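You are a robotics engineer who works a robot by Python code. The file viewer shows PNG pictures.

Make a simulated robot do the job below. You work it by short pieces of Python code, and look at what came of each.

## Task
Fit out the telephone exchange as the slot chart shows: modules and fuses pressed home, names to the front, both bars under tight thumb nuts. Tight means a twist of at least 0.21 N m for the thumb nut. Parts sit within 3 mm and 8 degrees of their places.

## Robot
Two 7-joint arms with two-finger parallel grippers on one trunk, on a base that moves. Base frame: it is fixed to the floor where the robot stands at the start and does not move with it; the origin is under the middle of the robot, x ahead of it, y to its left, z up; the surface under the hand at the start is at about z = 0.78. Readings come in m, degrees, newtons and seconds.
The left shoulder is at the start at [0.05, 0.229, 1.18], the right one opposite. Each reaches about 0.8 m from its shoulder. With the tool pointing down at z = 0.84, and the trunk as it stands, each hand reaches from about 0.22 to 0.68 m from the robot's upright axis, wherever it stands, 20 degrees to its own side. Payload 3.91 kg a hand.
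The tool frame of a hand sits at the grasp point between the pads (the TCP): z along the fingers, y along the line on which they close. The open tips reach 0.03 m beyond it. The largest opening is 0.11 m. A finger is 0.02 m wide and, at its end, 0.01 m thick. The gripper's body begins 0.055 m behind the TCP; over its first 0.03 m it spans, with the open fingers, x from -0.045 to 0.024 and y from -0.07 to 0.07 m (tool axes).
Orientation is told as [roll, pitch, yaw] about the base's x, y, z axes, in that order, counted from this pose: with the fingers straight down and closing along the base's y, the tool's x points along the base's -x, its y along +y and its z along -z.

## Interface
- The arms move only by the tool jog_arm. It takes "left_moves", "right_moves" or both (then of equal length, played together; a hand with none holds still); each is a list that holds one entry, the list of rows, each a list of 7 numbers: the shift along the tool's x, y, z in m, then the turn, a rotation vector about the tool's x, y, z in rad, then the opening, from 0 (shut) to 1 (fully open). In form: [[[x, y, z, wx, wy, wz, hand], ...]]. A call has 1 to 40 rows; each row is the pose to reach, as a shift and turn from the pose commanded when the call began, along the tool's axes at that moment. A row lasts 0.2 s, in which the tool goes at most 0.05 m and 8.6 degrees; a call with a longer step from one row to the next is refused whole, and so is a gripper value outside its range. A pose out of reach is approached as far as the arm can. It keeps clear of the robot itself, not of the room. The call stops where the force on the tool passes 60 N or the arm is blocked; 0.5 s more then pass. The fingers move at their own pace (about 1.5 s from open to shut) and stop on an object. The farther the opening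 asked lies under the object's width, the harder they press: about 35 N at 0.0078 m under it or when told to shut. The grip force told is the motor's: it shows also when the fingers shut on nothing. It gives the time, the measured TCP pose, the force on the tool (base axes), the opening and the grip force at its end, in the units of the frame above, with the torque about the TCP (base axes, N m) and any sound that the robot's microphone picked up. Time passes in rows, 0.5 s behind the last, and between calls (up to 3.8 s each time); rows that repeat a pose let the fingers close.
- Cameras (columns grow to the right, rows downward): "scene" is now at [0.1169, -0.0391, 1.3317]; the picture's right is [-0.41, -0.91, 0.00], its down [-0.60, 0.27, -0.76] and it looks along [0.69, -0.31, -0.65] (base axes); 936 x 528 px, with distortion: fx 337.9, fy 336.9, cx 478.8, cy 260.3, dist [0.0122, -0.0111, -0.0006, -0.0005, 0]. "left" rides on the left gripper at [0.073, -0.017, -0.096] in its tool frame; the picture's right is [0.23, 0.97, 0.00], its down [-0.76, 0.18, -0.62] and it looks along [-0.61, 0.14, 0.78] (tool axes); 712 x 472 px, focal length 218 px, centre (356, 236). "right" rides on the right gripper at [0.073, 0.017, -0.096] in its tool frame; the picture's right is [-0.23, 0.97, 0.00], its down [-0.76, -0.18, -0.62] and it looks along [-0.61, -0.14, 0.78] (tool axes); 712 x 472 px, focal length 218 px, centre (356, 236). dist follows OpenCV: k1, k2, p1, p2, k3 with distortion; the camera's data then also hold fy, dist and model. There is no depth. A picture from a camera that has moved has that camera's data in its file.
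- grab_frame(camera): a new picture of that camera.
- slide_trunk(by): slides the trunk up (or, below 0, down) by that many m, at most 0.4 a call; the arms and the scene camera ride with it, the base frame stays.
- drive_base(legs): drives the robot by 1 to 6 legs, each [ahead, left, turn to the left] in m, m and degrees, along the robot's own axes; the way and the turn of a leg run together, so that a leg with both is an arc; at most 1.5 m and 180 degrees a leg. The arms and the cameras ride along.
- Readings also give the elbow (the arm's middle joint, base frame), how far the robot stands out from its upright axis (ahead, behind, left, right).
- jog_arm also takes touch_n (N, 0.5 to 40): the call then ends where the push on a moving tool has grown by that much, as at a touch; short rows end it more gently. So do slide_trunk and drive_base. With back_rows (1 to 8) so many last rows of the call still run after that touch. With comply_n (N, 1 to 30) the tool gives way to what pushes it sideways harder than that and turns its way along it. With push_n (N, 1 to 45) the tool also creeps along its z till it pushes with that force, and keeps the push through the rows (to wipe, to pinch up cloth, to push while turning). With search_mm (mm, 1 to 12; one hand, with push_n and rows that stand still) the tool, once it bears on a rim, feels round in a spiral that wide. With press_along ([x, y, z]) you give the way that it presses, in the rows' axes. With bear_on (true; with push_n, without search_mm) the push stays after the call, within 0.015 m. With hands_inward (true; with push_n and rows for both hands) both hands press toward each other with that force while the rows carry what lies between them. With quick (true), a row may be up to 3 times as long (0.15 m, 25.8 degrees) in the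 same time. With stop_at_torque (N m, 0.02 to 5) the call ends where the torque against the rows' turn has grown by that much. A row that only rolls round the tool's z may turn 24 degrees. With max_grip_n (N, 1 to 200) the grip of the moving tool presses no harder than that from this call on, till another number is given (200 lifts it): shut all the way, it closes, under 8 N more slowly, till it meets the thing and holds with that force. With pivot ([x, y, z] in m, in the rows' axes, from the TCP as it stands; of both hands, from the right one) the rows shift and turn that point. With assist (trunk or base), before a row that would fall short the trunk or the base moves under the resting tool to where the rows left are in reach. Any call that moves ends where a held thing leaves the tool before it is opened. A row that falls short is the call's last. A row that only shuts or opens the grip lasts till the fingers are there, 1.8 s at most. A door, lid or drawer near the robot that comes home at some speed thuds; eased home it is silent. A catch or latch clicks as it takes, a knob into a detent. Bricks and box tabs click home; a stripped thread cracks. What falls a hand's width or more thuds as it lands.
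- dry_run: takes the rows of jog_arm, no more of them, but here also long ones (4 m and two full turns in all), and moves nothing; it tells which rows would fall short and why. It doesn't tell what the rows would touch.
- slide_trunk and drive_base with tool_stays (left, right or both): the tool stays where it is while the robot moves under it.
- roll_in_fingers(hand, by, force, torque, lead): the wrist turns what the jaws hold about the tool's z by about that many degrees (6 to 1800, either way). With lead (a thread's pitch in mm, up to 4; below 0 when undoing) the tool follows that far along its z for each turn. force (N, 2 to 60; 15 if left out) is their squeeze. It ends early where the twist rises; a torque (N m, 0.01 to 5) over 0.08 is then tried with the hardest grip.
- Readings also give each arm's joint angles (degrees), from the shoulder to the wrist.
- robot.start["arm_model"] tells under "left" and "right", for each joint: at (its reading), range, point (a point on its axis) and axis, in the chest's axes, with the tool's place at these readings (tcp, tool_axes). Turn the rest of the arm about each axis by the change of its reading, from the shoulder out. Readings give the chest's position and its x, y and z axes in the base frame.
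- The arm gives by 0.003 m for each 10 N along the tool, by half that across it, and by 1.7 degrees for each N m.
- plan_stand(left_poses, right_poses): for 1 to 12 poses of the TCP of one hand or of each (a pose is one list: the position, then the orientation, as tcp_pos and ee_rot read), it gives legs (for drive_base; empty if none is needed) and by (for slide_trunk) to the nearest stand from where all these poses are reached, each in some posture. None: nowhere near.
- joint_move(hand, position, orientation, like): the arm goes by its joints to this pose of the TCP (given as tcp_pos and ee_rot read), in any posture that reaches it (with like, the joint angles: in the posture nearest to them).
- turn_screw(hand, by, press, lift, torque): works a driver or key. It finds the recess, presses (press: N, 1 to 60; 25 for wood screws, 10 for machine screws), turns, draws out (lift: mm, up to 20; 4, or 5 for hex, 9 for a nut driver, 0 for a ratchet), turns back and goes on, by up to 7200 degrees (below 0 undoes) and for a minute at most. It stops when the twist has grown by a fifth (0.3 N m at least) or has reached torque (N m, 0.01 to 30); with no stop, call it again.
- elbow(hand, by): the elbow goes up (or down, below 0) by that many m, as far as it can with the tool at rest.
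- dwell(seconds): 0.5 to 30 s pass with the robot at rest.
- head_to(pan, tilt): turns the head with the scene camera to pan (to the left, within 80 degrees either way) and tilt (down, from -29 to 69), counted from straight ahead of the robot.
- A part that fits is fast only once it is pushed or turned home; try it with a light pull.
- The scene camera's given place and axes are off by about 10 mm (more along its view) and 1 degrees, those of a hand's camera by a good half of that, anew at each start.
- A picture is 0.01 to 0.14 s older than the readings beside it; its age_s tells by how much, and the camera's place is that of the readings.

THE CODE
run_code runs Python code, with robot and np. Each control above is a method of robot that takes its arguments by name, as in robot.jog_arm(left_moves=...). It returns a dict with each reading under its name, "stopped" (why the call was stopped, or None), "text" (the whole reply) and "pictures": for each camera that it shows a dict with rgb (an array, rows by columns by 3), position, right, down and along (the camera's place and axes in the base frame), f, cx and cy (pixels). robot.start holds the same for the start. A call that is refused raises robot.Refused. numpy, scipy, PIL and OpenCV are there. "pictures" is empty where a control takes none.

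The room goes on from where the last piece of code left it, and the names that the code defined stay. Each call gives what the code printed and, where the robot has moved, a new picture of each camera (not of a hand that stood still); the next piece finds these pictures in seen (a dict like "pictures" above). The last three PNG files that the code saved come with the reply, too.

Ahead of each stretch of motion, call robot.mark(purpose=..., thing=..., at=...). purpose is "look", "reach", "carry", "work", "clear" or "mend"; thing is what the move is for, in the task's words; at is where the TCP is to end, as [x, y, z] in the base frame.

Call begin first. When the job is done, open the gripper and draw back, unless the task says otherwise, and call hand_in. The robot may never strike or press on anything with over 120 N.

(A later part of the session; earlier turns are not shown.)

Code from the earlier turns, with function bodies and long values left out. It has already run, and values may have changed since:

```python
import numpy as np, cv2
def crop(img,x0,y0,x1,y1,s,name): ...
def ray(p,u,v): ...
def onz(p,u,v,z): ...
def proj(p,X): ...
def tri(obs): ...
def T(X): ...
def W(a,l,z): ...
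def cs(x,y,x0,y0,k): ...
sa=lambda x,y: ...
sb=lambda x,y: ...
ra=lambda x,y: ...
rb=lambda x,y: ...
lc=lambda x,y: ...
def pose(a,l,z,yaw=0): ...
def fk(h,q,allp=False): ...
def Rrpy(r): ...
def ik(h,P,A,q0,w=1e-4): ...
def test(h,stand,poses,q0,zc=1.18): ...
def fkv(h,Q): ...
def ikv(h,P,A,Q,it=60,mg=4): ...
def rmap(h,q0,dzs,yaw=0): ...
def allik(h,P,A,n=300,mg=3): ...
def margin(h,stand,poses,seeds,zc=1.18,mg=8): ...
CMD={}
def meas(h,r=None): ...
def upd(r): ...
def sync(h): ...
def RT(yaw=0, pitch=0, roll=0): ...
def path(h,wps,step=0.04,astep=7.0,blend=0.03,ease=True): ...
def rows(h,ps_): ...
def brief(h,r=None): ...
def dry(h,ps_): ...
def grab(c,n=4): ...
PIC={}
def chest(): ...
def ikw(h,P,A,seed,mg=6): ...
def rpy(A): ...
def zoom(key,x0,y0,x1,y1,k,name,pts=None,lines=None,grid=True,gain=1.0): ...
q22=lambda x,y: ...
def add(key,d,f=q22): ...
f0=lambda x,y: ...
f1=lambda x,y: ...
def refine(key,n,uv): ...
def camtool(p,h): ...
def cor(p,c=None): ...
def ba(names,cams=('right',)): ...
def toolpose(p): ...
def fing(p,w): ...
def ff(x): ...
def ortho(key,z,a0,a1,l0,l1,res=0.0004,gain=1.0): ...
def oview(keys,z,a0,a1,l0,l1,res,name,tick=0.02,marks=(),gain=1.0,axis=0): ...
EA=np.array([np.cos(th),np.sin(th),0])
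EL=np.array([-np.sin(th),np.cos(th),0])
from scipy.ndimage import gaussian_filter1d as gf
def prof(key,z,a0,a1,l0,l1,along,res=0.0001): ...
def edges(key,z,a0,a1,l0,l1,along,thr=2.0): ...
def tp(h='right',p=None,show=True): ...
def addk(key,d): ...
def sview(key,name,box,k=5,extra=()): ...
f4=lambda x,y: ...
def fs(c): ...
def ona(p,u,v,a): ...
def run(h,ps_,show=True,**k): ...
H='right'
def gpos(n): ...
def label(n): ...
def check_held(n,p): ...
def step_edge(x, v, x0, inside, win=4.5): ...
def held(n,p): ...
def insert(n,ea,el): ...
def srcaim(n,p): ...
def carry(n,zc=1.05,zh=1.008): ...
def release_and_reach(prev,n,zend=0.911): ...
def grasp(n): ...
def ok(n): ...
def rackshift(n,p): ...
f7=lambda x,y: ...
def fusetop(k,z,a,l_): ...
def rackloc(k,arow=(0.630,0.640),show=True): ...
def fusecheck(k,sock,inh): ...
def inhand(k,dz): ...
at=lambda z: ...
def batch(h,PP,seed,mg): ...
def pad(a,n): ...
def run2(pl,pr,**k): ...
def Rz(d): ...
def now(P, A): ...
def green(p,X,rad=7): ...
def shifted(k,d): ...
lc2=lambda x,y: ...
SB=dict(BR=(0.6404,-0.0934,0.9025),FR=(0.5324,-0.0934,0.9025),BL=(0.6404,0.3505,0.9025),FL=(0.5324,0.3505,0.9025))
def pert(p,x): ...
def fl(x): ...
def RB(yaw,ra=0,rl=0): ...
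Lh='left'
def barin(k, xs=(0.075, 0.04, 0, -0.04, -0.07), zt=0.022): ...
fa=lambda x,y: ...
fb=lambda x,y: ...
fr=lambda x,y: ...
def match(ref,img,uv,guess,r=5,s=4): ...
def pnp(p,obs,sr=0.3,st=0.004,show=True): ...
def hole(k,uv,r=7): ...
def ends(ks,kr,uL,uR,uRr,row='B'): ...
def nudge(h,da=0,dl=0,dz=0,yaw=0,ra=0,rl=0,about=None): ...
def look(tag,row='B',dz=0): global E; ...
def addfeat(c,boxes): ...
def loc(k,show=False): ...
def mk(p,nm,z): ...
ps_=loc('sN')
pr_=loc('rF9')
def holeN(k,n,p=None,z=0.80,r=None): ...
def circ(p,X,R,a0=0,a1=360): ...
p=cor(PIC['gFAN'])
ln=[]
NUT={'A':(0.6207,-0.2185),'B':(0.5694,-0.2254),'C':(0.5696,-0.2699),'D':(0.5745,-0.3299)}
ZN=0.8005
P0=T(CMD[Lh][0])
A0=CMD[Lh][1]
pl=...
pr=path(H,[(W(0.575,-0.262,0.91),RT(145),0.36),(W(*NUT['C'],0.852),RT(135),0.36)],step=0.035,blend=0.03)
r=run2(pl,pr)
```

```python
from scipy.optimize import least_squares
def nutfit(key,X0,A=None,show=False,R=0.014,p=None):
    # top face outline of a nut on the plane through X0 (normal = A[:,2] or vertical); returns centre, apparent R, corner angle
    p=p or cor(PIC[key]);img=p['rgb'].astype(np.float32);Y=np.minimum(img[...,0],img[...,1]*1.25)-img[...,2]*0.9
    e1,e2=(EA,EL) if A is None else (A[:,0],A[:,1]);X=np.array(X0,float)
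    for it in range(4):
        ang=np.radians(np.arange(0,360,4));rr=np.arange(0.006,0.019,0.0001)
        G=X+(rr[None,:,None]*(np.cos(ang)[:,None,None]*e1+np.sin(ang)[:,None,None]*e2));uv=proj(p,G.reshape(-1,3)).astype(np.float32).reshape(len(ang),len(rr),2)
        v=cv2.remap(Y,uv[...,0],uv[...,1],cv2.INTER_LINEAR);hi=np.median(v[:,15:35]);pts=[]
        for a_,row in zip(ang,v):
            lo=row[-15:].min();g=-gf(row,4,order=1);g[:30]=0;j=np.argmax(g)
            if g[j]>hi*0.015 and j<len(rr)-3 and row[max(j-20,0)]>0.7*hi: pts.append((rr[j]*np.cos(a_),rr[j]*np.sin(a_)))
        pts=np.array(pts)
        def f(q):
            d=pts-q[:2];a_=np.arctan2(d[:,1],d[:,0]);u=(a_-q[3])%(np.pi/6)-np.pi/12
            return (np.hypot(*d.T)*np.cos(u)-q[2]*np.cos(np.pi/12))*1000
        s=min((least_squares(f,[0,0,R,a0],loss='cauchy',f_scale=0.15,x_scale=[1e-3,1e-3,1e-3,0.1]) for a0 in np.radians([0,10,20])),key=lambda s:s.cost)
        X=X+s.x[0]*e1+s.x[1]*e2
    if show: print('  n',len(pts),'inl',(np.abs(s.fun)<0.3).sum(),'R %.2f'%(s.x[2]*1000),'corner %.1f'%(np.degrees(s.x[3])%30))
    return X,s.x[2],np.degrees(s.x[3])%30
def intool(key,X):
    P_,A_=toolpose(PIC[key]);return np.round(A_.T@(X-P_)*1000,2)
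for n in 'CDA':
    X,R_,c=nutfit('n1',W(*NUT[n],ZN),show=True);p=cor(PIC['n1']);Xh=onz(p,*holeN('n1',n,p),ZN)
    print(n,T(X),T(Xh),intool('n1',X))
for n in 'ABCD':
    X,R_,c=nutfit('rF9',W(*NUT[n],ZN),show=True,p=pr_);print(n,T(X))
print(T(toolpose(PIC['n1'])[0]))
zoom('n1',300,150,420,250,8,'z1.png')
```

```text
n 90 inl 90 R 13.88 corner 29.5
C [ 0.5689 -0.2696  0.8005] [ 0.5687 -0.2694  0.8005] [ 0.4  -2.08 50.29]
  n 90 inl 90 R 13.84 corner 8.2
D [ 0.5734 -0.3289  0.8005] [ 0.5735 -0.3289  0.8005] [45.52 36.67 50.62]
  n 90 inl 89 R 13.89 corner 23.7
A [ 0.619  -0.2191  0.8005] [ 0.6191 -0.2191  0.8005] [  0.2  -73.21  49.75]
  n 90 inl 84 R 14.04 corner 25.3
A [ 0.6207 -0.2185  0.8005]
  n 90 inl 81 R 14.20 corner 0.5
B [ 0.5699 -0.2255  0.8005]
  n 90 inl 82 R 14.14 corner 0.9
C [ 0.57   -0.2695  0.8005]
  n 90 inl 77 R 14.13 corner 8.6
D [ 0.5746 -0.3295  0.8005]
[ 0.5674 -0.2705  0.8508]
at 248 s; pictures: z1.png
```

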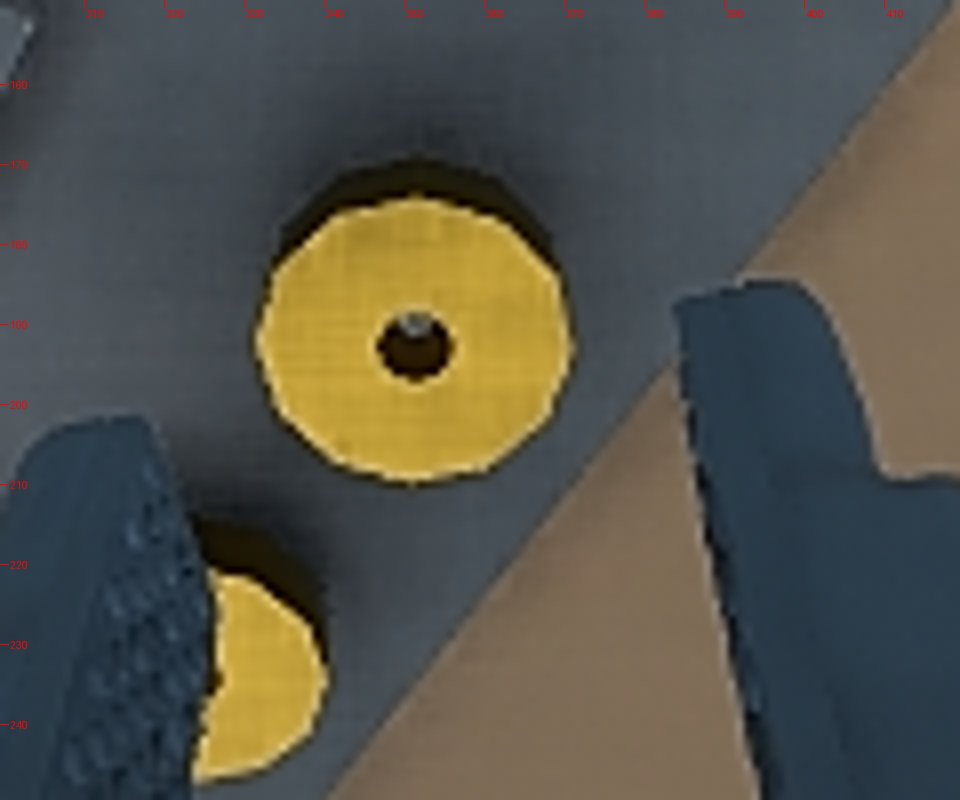

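```python
def tsh(h,x=0,y=0,z=0,g=None):
    P_,A_,g0=CMD[h];return (P_+A_@np.array([x,y,z])/1000,A_,g0 if g is None else g)
ps=[tsh(H,0,-1.2,12),tsh(H,0,-1.6,22,0.34),tsh(H,0,-1.6,27.6,0.32)]
r=run(H,ps)
PIC['n2']=grab('right',3);tp(H)
def nut3(key,h_guess,xy=(0,0),R=0.01395,show=True):
    # nut top centre in the tool frame, depth from its size
    P_,A_=toolpose(PIC[key]);p=cor(PIC[key]);X=P_+A_@np.array([xy[0],xy[1],h_guess])/1000
    X,R_,c=nutfit(key,X,A=A_,show=show);X=p['position']+(X-p['position'])*R/R_
    return intool(key,X),c
print(nut3('n1',50.3,(0.4,-2)),nut3('n2',23))
zoom('n2',290,160,420,280,8,'z1.png')
```

```text
right t=249.2 P [ 0.5694 -0.2702  0.8237] rpy [  0.4  -0.1 135. ] F [-1.  -0.1  0. ] M [-0.01  0.01  0.01] w 0.0348 g 0.1 q [  80.   32. -105.   91.  -99.   70.   88.] stop: None
 true [ 0.5693 -0.2695  0.8235] [  0.42  -0.04 134.95] true-cmd mm [-1.5 -0.7 -0.9] deg [-0.26  0.33 -0.05]
  n 90 inl 90 R 13.88 corner 15.3
  n 90 inl 90 R 13.89 corner 14.9
(array([ 0.05, -2.17, 50.97]), np.float64(15.314147699525538)) (array([-0.56, -1.22, 23.49]), np.float64(14.928749054308579))
at 249 s; pictures: scene, right, z1.png
```

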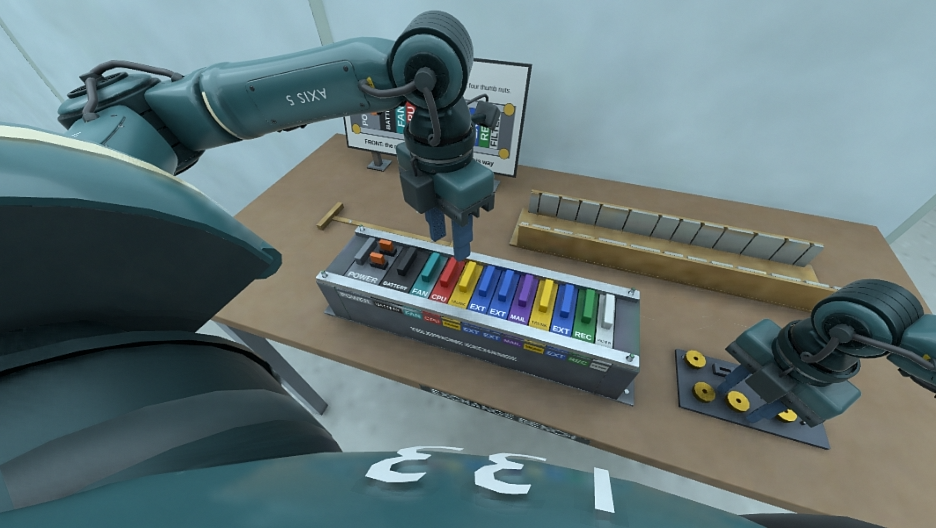

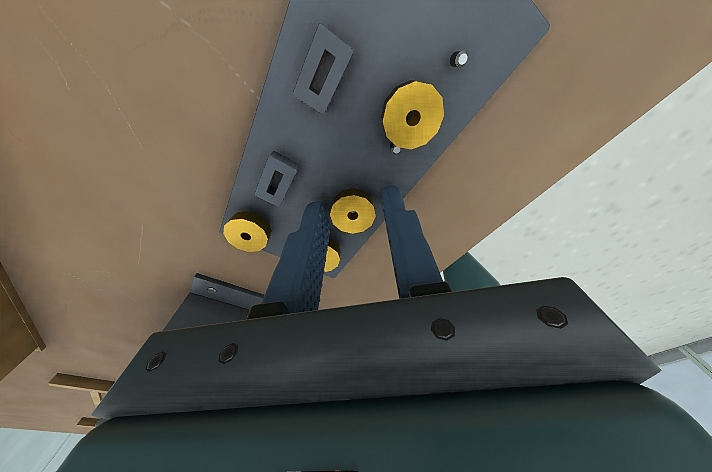

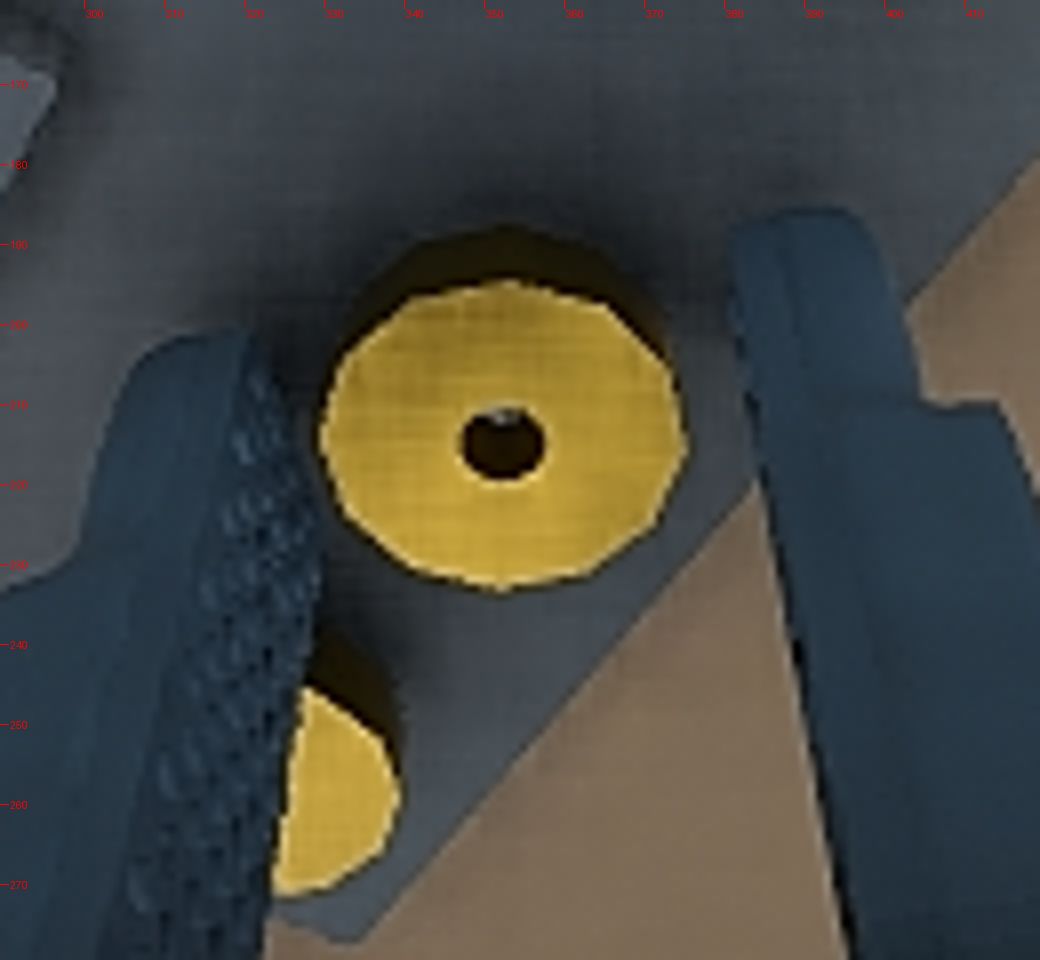

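```python
r=run(H,[tsh(H,-0.4,-1.0,0.5,0.28),tsh(H,-0.4,-1.0,0.5,0.0)])
assert 0.022<r['right_width']<0.029
PIC['n3']=grab('right',3);print(nut3('n3',23))
P0=T(CMD[H][0])
robot.mark(purpose="carry", thing="thumb nut", at=[float(x) for x in W(0.6404,-0.0934,0.941)])
ps=[tsh(H,0,0,-5),tsh(H,0,0,-14)];c0=list(CMD[H]);CMD[H]=list(ps[-1])
ps+=path(H,[(W(P0[0],P0[1],0.865),RT(138),0),(W(0.605,-0.19,0.968),RT(165),0),(W(0.6408,-0.0934,0.970),RT(180),0)],step=0.035,blend=0.03);CMD[H]=c0
r=run(H,ps)
PIC['n4']=grab('right',3);PIC['sn4']=grab('scene',5);tp(H);print(nut3('n4',23))
print({k:v for k,v in r.items() if 'allow' in k})
zoom('n4',290,140,420,260,8,'z1.png')
```

```text
right t=249.9 P [ 0.5707 -0.2687  0.8249] rpy [  0.4   0.1 134.8] F [ 0.3 -0.1  1.2] M [-0.03 -0.01  0.01] w 0.0269 g 34.8 q [  80.   31. -105.   91.  -99.   70.   88.] stop: None
  n 90 inl 78 R 13.84 corner 14.8
(array([-1.19, -0.1 , 23.89]), np.float64(14.7517455392633))
right t=252.6 P [ 0.6405 -0.0941  0.9685] rpy [  -0.2    0.1 -179.9] F [-0.  -0.8 -0.5] M [0.01 0.05 0.  ] w 0.0269 g 35.0 q [ 92.   3. -96.  74. -86.  85.  52.] stop: None
 true [ 0.6379 -0.0941  0.9688] [  -0.11    0.08 -179.87] true-cmd mm [-2.9 -0.7 -1.2] deg [ 0.11 -0.08  0.13]
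  n 86 inl 77 R 13.82 corner 14.5
(array([-1.27, -0.09, 24.07]), np.float64(14.474819851437127))
{"right joints allow a turn about the tool's z of": [120.0, -220.0]}
at 253 s; pictures: scene, right, z1.png
```

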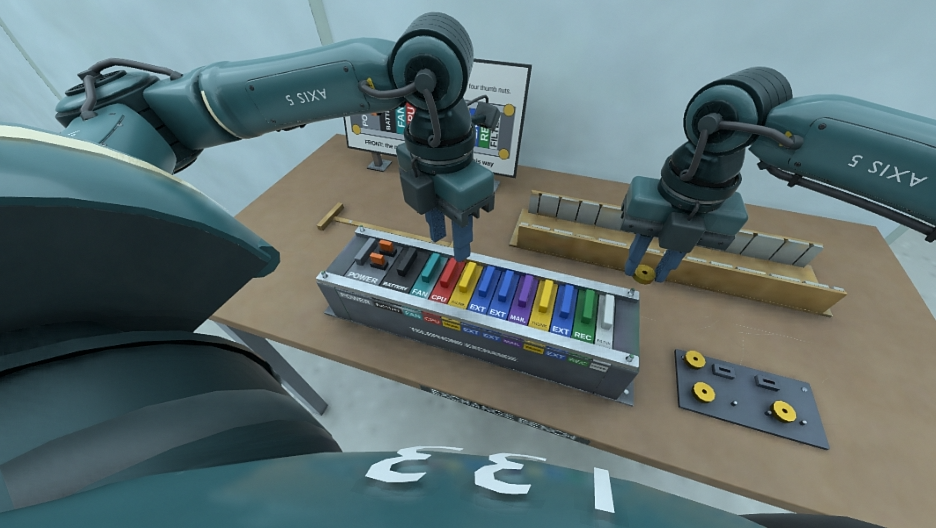

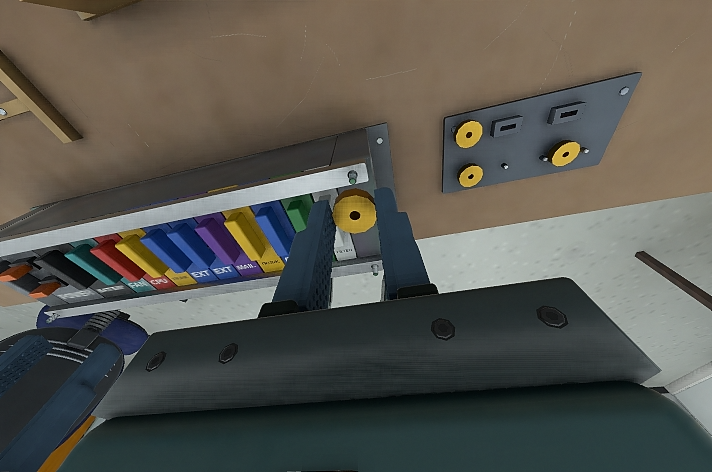

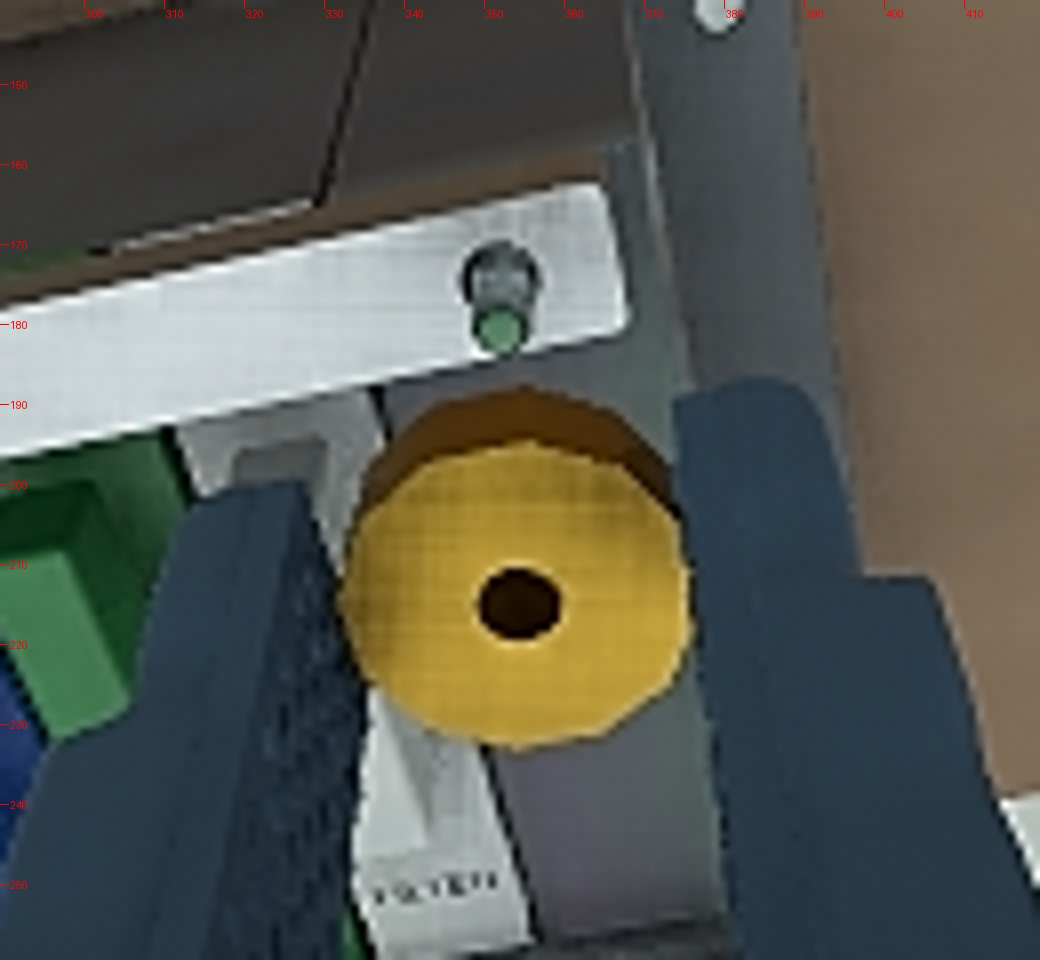

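```python
p=cor(PIC['n4'])
G={}
for n in SB:
    uv=proj(p,W(*SB[n]))[0]
    if 5<uv[0]<707:
        try:
            G[n]=green(p,W(*SB[n]));print(n,np.round(uv,1),G[n])
        except Exception as e: print(n,uv,e)
zoom('n4',355,250,395,290,16,'z1.png');zoom('n4',30,295,70,335,16,'z2.png')
zoom('sn4',615,255,665,305,16,'z3.png')
```

```text
BR [353.1 180. ] [352.0531 180.849 ]
FR [376.1 273.9] [375.2117 274.2421]
FL [ 47.  321.5] None
at 253 s; pictures: z1.png, z2.png, z3.png
```

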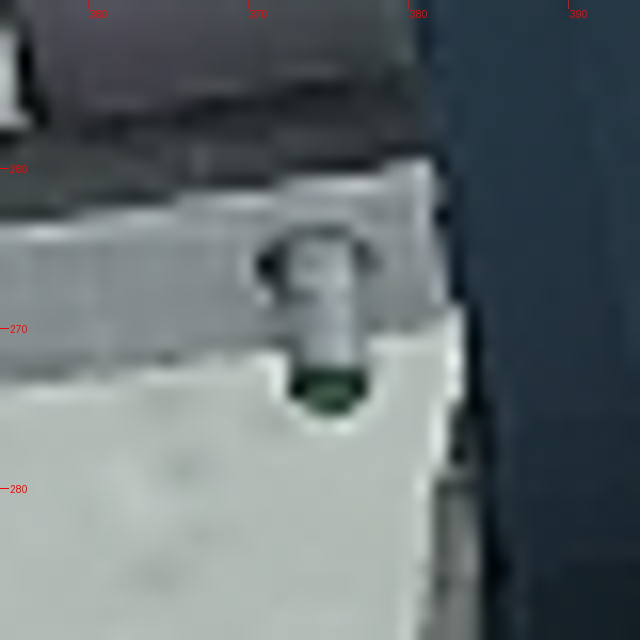

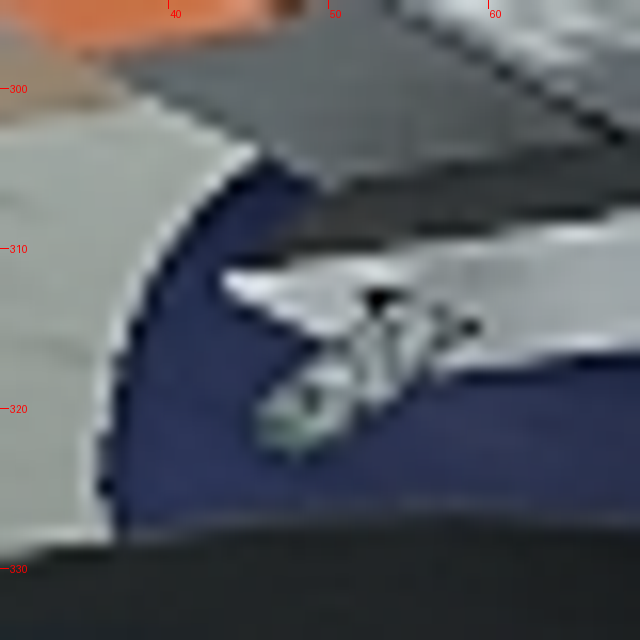

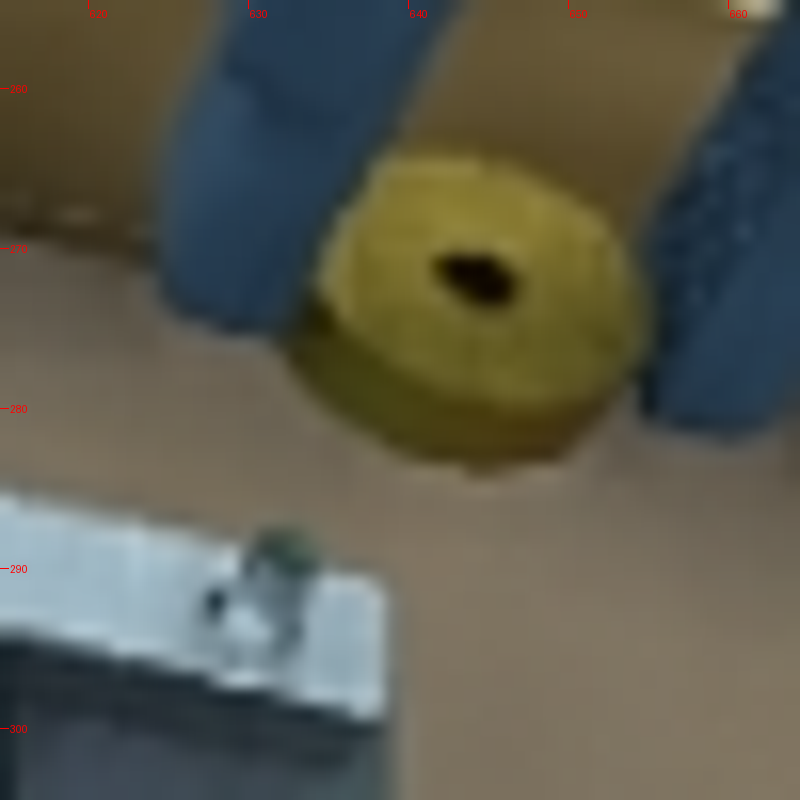

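```python
def camfix(key,obs,w0=0.002,show=True):
    p=dict(cor(PIC[key]));p0=p['position'].copy()
    def f(q):
        p['position']=p0+q/1000;return np.r_[np.concatenate([(proj(p,W(*X))[0]-np.array(uv))/0.3 for X,uv in obs]),q/1000/w0]
    s=least_squares(f,np.zeros(3));r_=f(s.x)
    if show: print('  cam shift',np.round(T(s.x),1),'res px',np.round(r_[:-3]*0.3,1))
    return p
def nutat(kh,ks,ph,stud,h=H):
    P_,A_=toolpose(PIC[kh]);p0=cor(PIC[kh]);X,R_,c=nutfit(kh,P_+A_@[0,0,0.0235],A=A_);uv=proj(p0,X)[0]
    Xs=ph['position']+(X-p0['position'])*0.0139/R_
    ps_=loc(ks);us=proj(ps_,Xs)[0]
    for _ in range(2): us=hole(ks,us,4)
    Xt,e=tri([(ph,*uv),(ps_,*us)])
    print('  nut top - stud top mm: by size',np.round((T(Xs)-SB[stud])*1000,1),' by two views',np.round((T(Xt)-SB[stud])*1000,1),'miss',np.round(e[0]*2000,1),'in tool',intool(kh,Xt-ph['position']+p0['position']))
    return (T(Xs)-SB[stud])*1000,(T(Xt)-SB[stud])*1000
ph=camfix('n4',[(SB['BR'],G['BR']),(SB['FR'],G['FR']),(SB['FL'],(47.6,321.7))])
nutat('n4','sn4',ph,'BR')
ps_=loc('sn4');print(proj(ps_,W(*SB['BR'])),green(ps_,W(*SB['BR']),4),proj(ps_,W(*SB['FR'])),green(ps_,W(*SB['FR']),4))
# bar end corner features for later
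for uv in ((364.3,162.3),(368.2,180.3)): print(T(onz(ph,*uv,0.8905)))
```

```text
cam shift [ 0.8 -0.9  0.5] res px [ 0.   0.1  0.1 -0.1 -0.1 -0.1]
  nut top - stud top mm: by size [-2.7 -1.5 43.1]  by two views [-3.5 -1.6 42. ] miss 0.4 in tool [-1.82 -0.01 24.83]
[[632.6544 288.84  ]] None [[631.0247 355.3331]] [631.72   355.7088]
[ 0.648  -0.1046  0.8905]
[ 0.6328 -0.1049  0.8905]
at 253 s; pictures: none, as the robot has not moved
```

```python
REFN={'key':'n4','p':ph}
r=run(H,[nudge(H,da=0.002,dl=0.001,dz=-0.010),nudge(H,da=0.0026,dl=0.0013,dz=-0.019),nudge(H,da=0.0026,dl=0.0013,dz=-0.023)])
PIC['n5']=grab('right',3);PIC['sn5']=grab('scene',5);tp(H)
zoom('n5',290,150,420,310,7,'z1.png')
```

```text
right t=253.5 P [ 0.6446 -0.094   0.9468] rpy [ -0.1   0.1 180. ] F [ 0.1 -0.7 -1. ] M [-0.04 -0.    0.  ] w 0.0269 g 35.0 q [ 90.   2. -97.  72. -88.  83.  51.] stop: None
 true [ 0.6425 -0.0947  0.9471] [  -0.16    0.02 -179.9 ] true-cmd mm [-0.9 -2.6  0.1] deg [ 0.16 -0.02  0.1 ]
at 254 s; pictures: scene, right, z1.png
```

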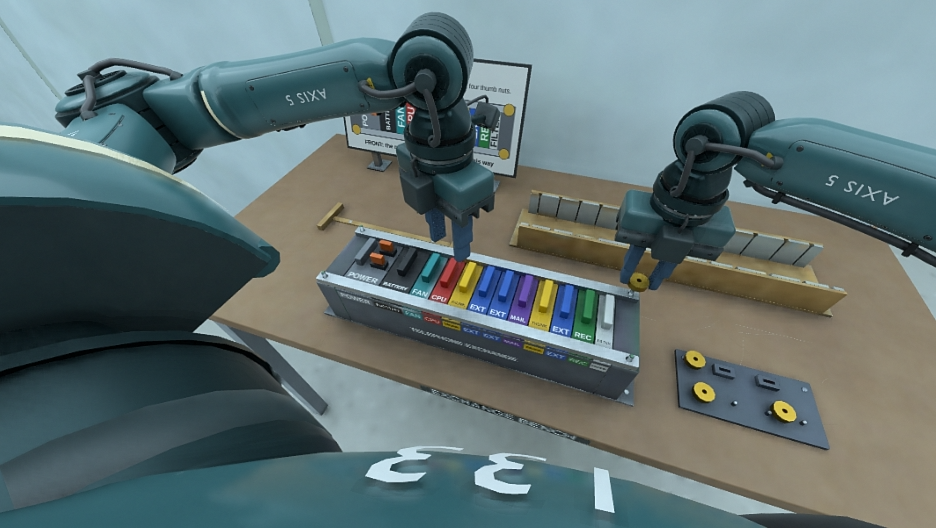

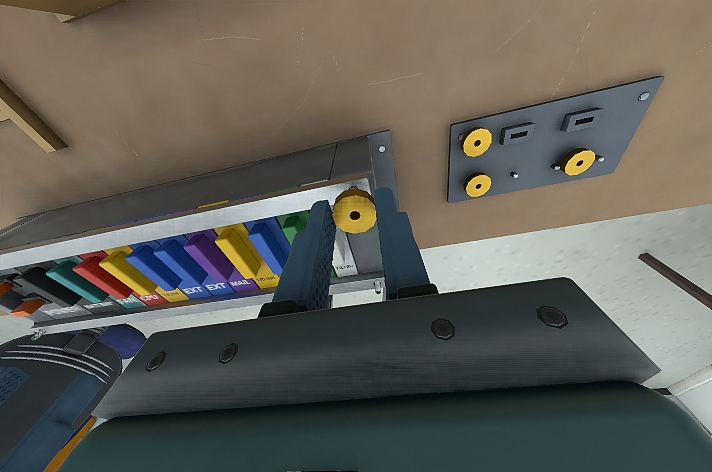

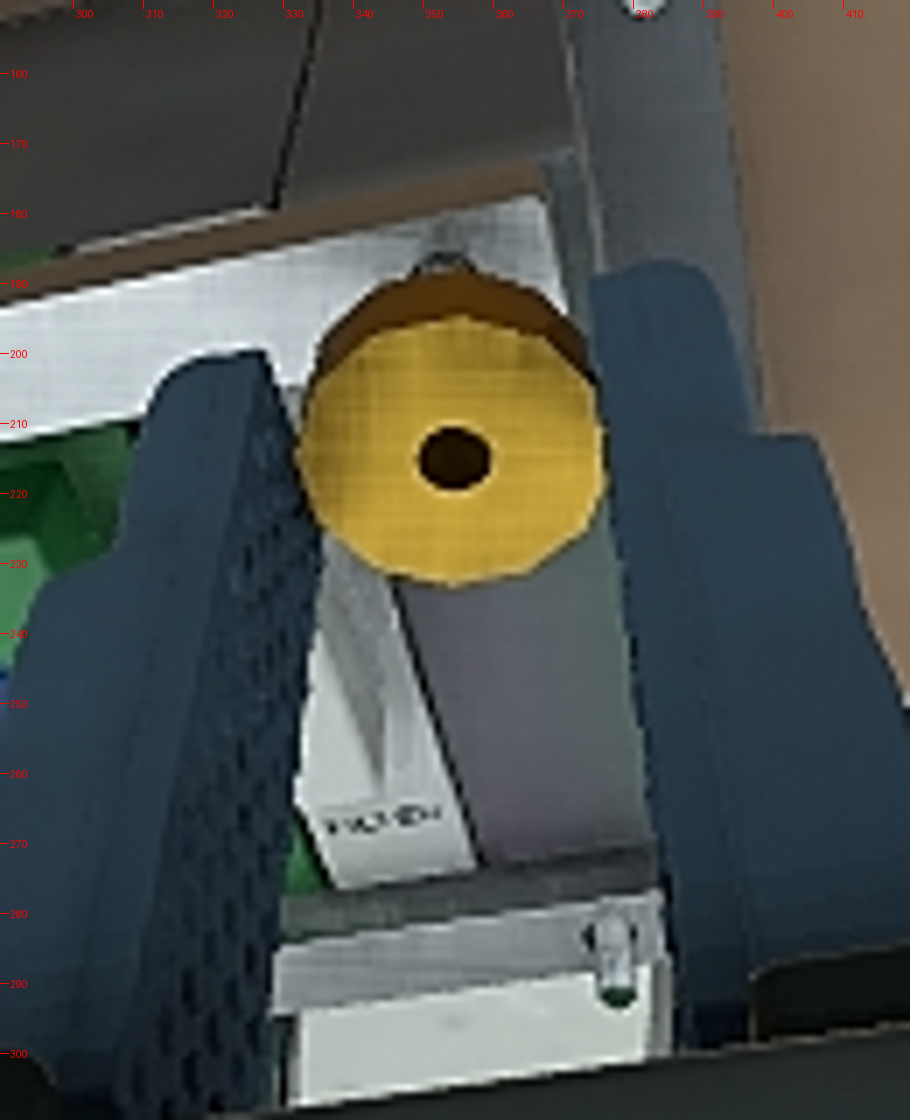

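```python
def patch(p,X,r,res=0.0002):
    n=int(r/res);g=np.arange(-n,n+1)*res;aa,ll=np.meshgrid(g,g,indexing='ij')
    Gd=W(*X)+aa.reshape(-1,1)*EA+ll.reshape(-1,1)*EL;uv=proj(p,Gd).astype(np.float32).reshape(2*n+1,2*n+1,2)
    return cv2.remap(p['rgb'].astype(np.float32),uv[...,0],uv[...,1],cv2.INTER_CUBIC)
def track(pref,key,feats,s=0.004,res=0.0002,thr=0.85):
    p=cor(PIC[key]);obs=[]
    for X,r in feats:
        t=patch(pref,X,r,res);w=patch(p,X,r+s,res);m=cv2.matchTemplate(w,t,cv2.TM_CCOEFF_NORMED);j,i=np.unravel_index(np.argmax(m),m.shape);n=(m.shape[0]-1)//2
        ok=m[j,i]>thr and 0<j<2*n and 0<i<2*n
        d=np.array([(j-n)*res,(i-n)*res,0]);print('   feat',np.round(X,3),np.round(d[:2]*1000,1),round(float(m[j,i]),2),ok)
        if ok: obs.append((X,proj(p,W(*(np.array(X)+d)))[0]))
    return obs
fe=[((0.649,-0.1055,0.8905),0.003),((0.553,-0.064,0.8805),0.009),((0.553,0.0,0.8805),0.010),((0.553,0.032,0.8805),0.010),((0.553,0.064,0.8805),0.010),((*NUT['A'],ZN),0.010),((*NUT['B'],ZN),0.010)]
obs=track(REFN['p'],'n5',fe);obs.append((SB['FR'],green(cor(PIC['n5']),W(*SB['FR']))))
ph=camfix('n5',obs);nutat('n5','sn5',ph,'BR')
```

```text
feat [ 0.649 -0.106  0.89 ] [1.2 0. ] 0.95 True
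   feat [ 0.553 -0.064  0.88 ] [ 1.4 -0.6] 0.79 False
   feat [0.553 0.    0.88 ] [4.  1.6] 0.54 False
   feat [0.553 0.032 0.88 ] [-0.2 -0.8] 0.82 False
   feat [0.553 0.064 0.88 ] [ 1.  -0.8] 0.92 True
   feat [ 0.621 -0.218  0.8  ] [1.2 0.6] 0.98 True
   feat [ 0.569 -0.225  0.8  ] [1.4 0.6] 0.95 True
  cam shift [-0.8 -0.2  0.3] res px [-0.1  0.4 -0.6  0.   0.3  0.2  0.2  0.3  0.3 -1. ]
  nut top - stud top mm: by size [ 0.2 -1.3 21.2]  by two views [-0.  -1.3 20.8] miss 0.1 in tool [-1.31 -0.1  24.08]
at 254 s; pictures: none, as the robot has not moved
```

```python
r=run(H,[nudge(H,dl=0.0010,dz=-0.001),nudge(H,dl=0.0010,dz=-0.003),nudge(H,dl=0.0010,dz=-0.006),nudge(H,dl=0.0010,dz=-0.009),nudge(H,dl=0.0010,dz=-0.012)],touch_n=3)
PIC['n6']=grab('right',3);PIC['sn6']=grab('scene',5);tp(H)
fe=[((0.649,-0.1055,0.8905),0.003),((0.553,0.064,0.8805),0.010),((*NUT['A'],ZN),0.010),((*NUT['B'],ZN),0.010)]
obs=track(REFN['p'],'n6',fe);g_=green(cor(PIC['n6']),W(*SB['FR']))
if g_ is not None: obs.append((SB['FR'],g_))
ph=camfix('n6',obs);nutat('n6','sn6',ph,'BR')
zoom('n6',290,150,420,310,7,'z1.png');zoom('sn6',615,260,665,310,16,'z3.png')
```

```text
right t=255.0 P [ 0.6449 -0.093   0.9348] rpy [  -0.2   -0.1 -179.9] F [ 0.5  0.3 -0.2] M [ 0.01 -0.02 -0.02] w 0.0269 g 35.1 q [ 89.   2. -98.  72. -89.  82.  51.] stop: None
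 true [ 0.6425 -0.0937  0.9358] [  -0.07    0.01 -179.93] true-cmd mm [-0.9 -2.6  0.8] deg [ 0.07 -0.01  0.07]
   feat [ 0.649 -0.106  0.89 ] [-4. -1.] 0.27 False
   feat [0.553 0.064 0.88 ] [-0.4  0.2] 0.9 True
   feat [ 0.621 -0.218  0.8  ] [ 0.2 -0.2] 0.98 True
   feat [ 0.569 -0.225  0.8  ] [ 0.2 -0.2] 0.96 True
  cam shift [-0.2  0.2 -0.2] res px [-0.1 -0.2  0.   0.1  0.   0.1]
  nut top - stud top mm: by size [ 0.9 -0.1  9.5]  by two views [ 0.2 -0.   8.5] miss 0.2 in tool [-1.67 -0.12 24.64]
at 255 s; pictures: scene, right, z1.png, z3.png
```

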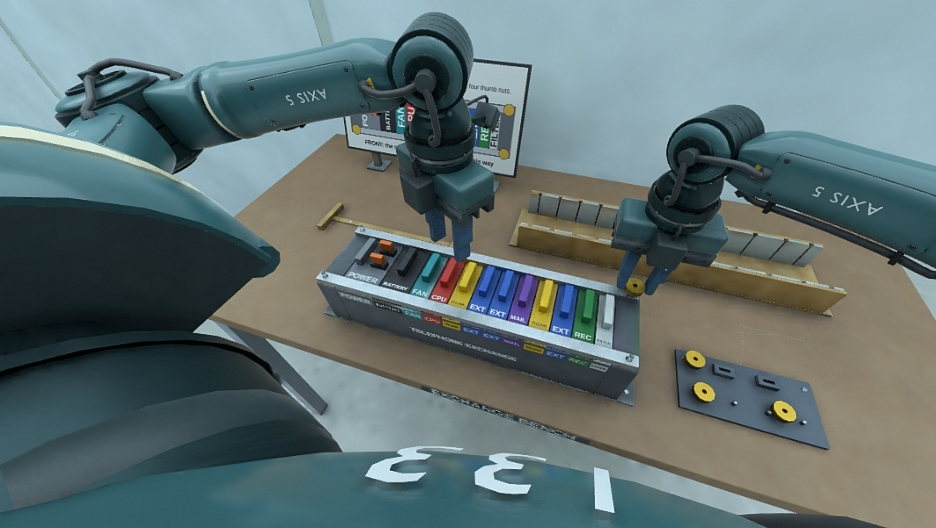

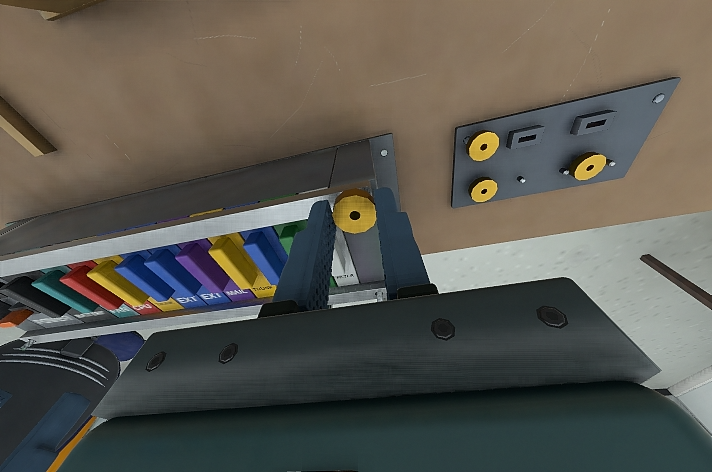

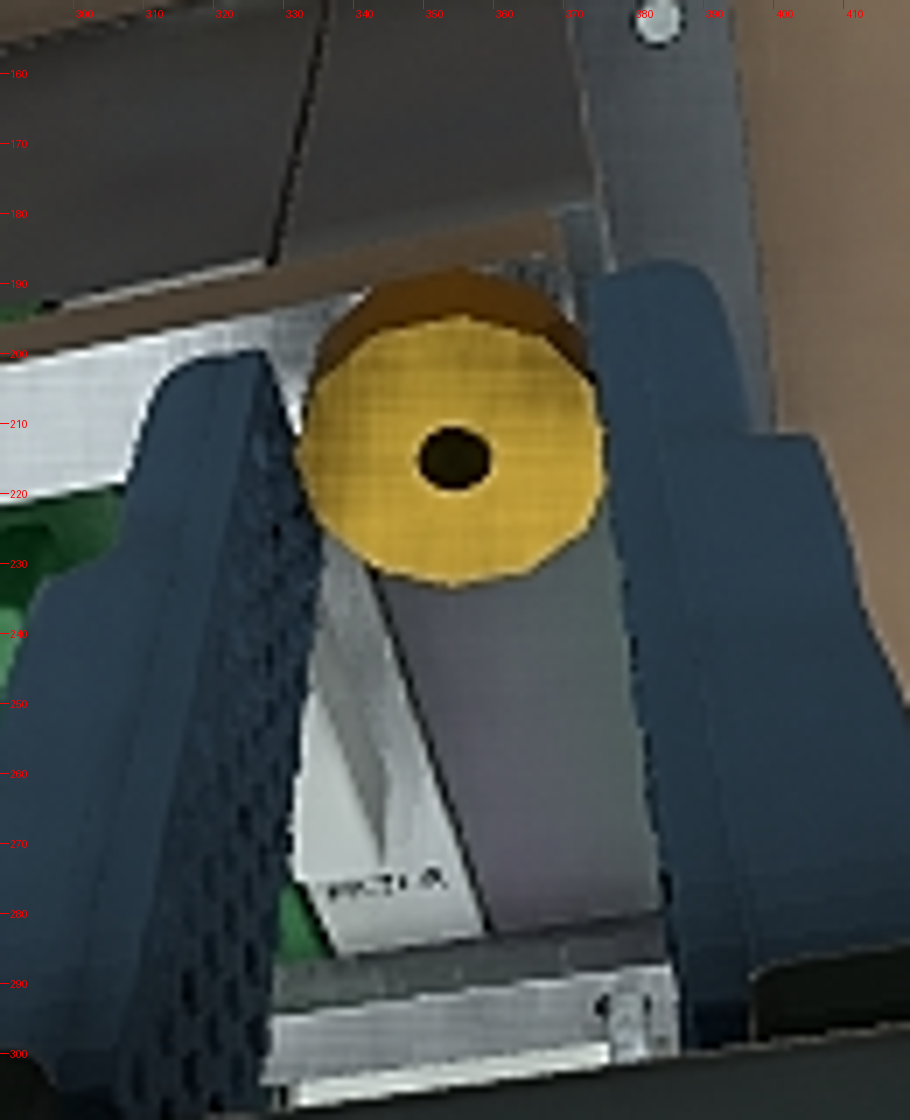

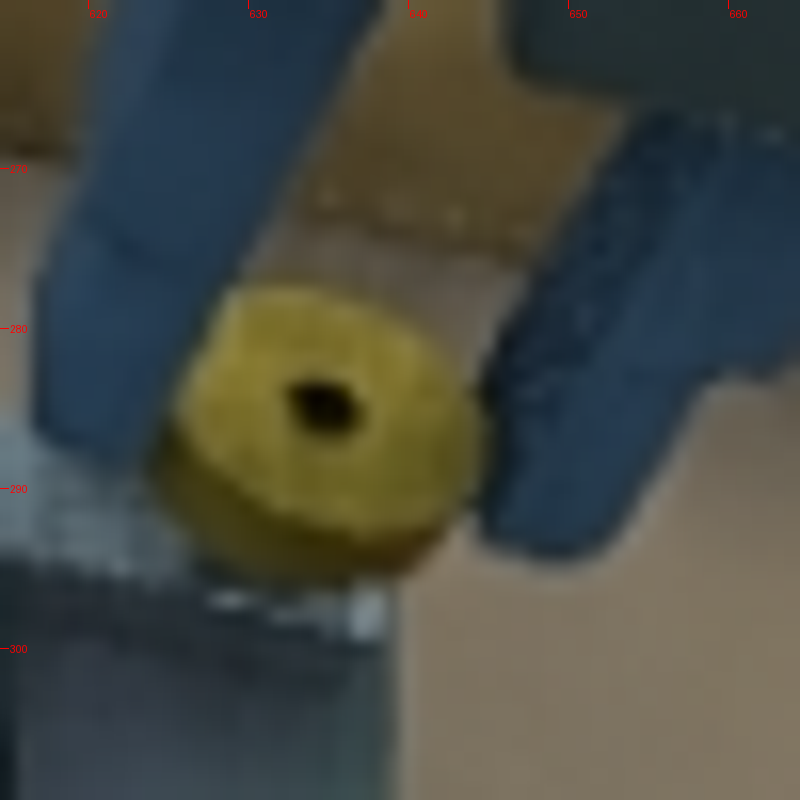

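```python
r=run(H,[nudge(H,dz=-0.002),nudge(H,dz=-0.004),nudge(H,dz=-0.006),nudge(H,dz=-0.008)],touch_n=3)
print(r['text'][-400:])
PIC['n7']=grab('right',3);PIC['sn7']=grab('scene',5);tp(H)
fe=[((0.553,0.064,0.8805),0.010),((*NUT['A'],ZN),0.010),((*NUT['B'],ZN),0.010),((*NUT['D'],ZN),0.010)]
obs=track(REFN['p'],'n7',fe)
ph=camfix('n7',obs);nutat('n7','sn7',ph,'BR')
zoom('n7',290,150,420,310,7,'z1.png')
```

```text
right t=256.1 P [ 0.6432 -0.0938  0.9337] rpy [  -0.1   -0.1 -179.9] F [0.6 0.1 0.5] M [-0.06  0.03  0.05] w 0.0269 g 35.1 q [ 89.   2. -98.  72. -89.  82.  51.] stop: stopped in row 3 (right hand): the force on the tool changed by as much as was asked; the commanded pose now lies on the row's line, as far along as the tool got
   {'stopped in row 3 (right hand)': "the force on the tool changed by as much as was asked; the commanded pose now lies on the row's line, as far along as the tool got"}
obot x, y, heading: [0.1648, -0.054, -39.1]
stands out: [0.58, 0.295, 0.58, 0.295]
chest position: [0.1639, -0.0495, 1.1738]
chest axes: [[0.776, -0.6308, 0.0001], [0.6308, 0.776, 0.0], [-0.0001, 0.0001, 1.0]]
head pan, tilt: [36.0, 48.0]
stopped in row 3 (right hand): the force on the tool changed by as much as was asked; the commanded pose now lies on the row's line, as far along as the tool got
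 true [ 0.6415 -0.093   0.9335] [  -0.09    0.   -179.89] true-cmd mm [-1.9 -1.9  0. ] deg [ 0.09 -0.    0.11]
   feat [0.553 0.064 0.88 ] [-0.4  0. ] 0.9 True
   feat [ 0.621 -0.218  0.8  ] [0.  1.2] 0.98 True
   feat [ 0.569 -0.225  0.8  ] [0.4 1.2] 0.96 True
   feat [ 0.574 -0.33   0.8  ] [0.4 1.8] 0.98 True
  cam shift [ 0.4 -0.7  0.8] res px [-0.2 -0.6  0.1  0.1  0.   0.2  0.1  0.2]
  nut top - stud top mm: by size [ 0.4 -0.2  7.9]  by two views [-0.1 -0.2  7.1] miss 0.2 in tool [-1.73 -0.09 24.76]
at 256 s; pictures: scene, z1.png
```

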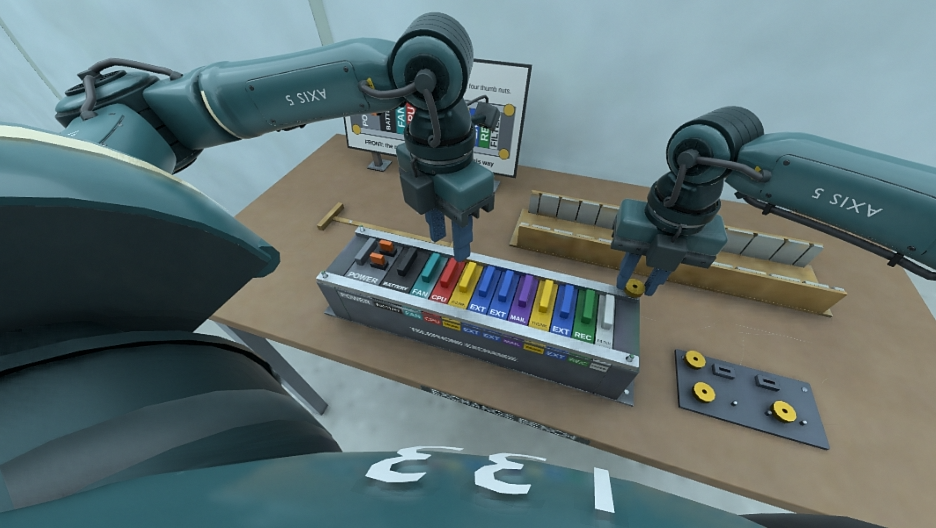

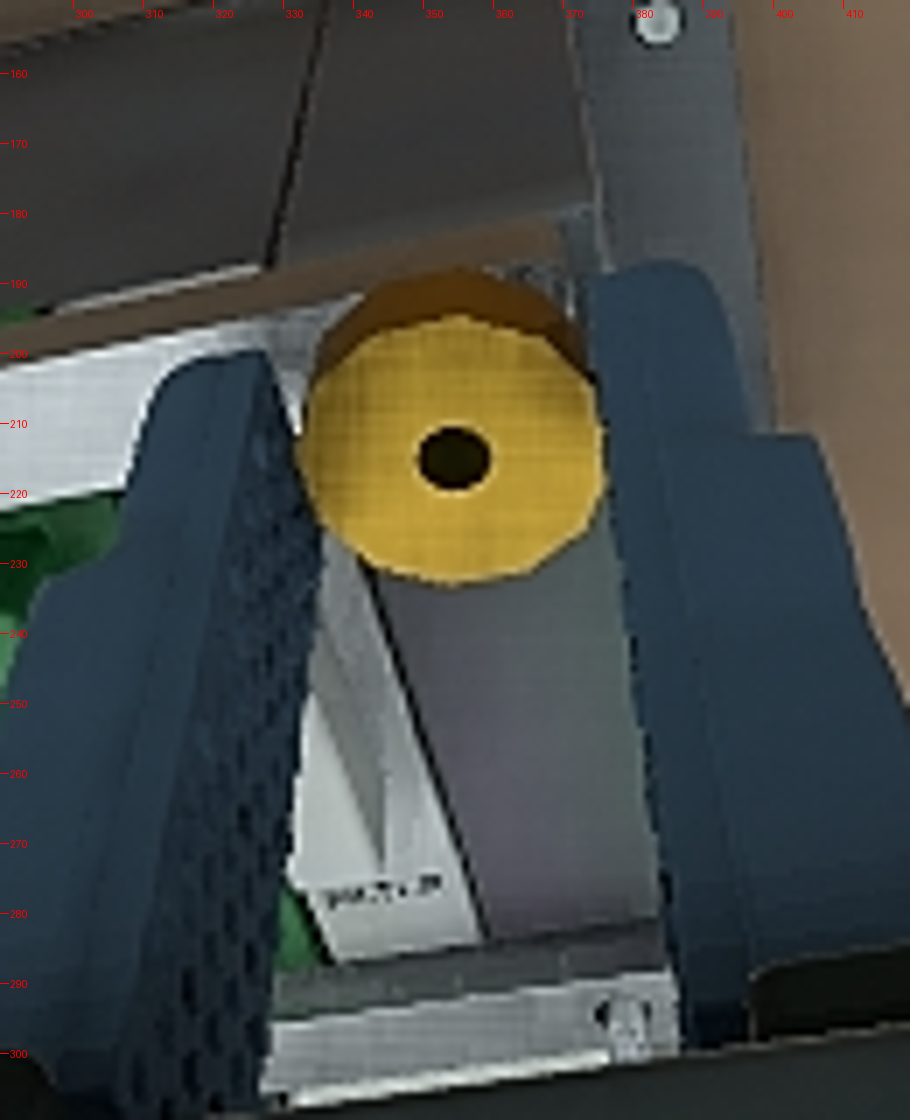

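```python
robot.mark(purpose="work", thing="thumb nut", at=[float(x) for x in W(0.6404,-0.0934,0.929)])
r=run(H,[tsh(H,0,0,0,0.3),tsh(H,-1.2,0,0.8,0.3)])
PIC['n8']=grab('right',3);print(nut3('n8',23))
r=upd(robot.roll_in_fingers(hand='right',by=1800,force=15,torque=0.32,lead=1.0))
print(r['text'])
PIC['n9']=grab('right',3);PIC['sn9']=grab('scene',5);tp(H);print(nut3('n9',23))
zoom('n9',290,150,420,310,7,'z1.png')
```

```text
right t=257.0 P [ 0.6417 -0.0943  0.932 ] rpy [  -0.1   -0.1 -179.9] F [ 0.2  0.2 -0.7] M [-0.    0.01  0.02] w 0.0329 g 0.1 q [ 89.   2. -98.  72. -89.  82.  51.] stop: None
  n 90 inl 90 R 13.79 corner 14.4
(array([-0.41, -0.38, 24.31]), np.float64(14.374725209042218))
t: 315.5
left_tcp_pos: [0.5997, -0.0526, 1.0016]
left_ee_rot: [-0.2, -0.2, 129.8]
left_force: [-0.3, -0.5, -0.3]
left_mean force: [-0.07, -0.04, 0.16]
left_wrist_torque: [-0.03, 0.02, 0.03]
left_width: 0.039
left_grasp_force: 0.0
left_joint angles: [66.8, 69.6, -60.4, 130.2, -91.1, 101.2, 47.3]
left_elbow: [0.6193, 0.2412, 1.134]
right_tcp_pos: [0.5705, -0.3102, 0.9318]
right_ee_rot: [0.1, -0.4, 58.7]
right_force: [0.6, -0.1, -0.8]
right_mean force: [0.2, 0.25, 0.17]
right_wrist_torque: [-0.03, 0.0, -0.01]
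right_width: 0.0424
right_grasp_force: 0.0
right_joint angles: [85.1, 2.3, -93.0, 72.3, -93.3, 85.2, 152.4]
right_elbow: [0.3037, -0.448, 1.1455]
trunk travel left (down, up): [-0.394, 0.109]
robot x, y, heading: [0.1648, -0.054, -39.1]
stands out: [0.537, 0.295, 0.58, 0.295]
chest position: [0.164, -0.0495, 1.1739]
chest axes: [[0.7759, -0.6308, 0.0], [0.6308, 0.7759, 0.0], [0.0, 0.0, 1.0]]
head pan, tilt: [36.0, 48.0]
fingers rolled: 1000.0
strokes: 7
 true [ 0.6409 -0.093   0.9312] [ 0.27 -0.33 79.06] true-cmd mm [-1.3 -1.9 -1.5] deg [   0.09    0.48 -100.94]
  n 90 inl 90 R 13.73 corner 12.7
(array([ 1.19, -0.13, 24.78]), np.float64(12.708855454984798))
at 316 s; pictures: scene, right, z1.png
```

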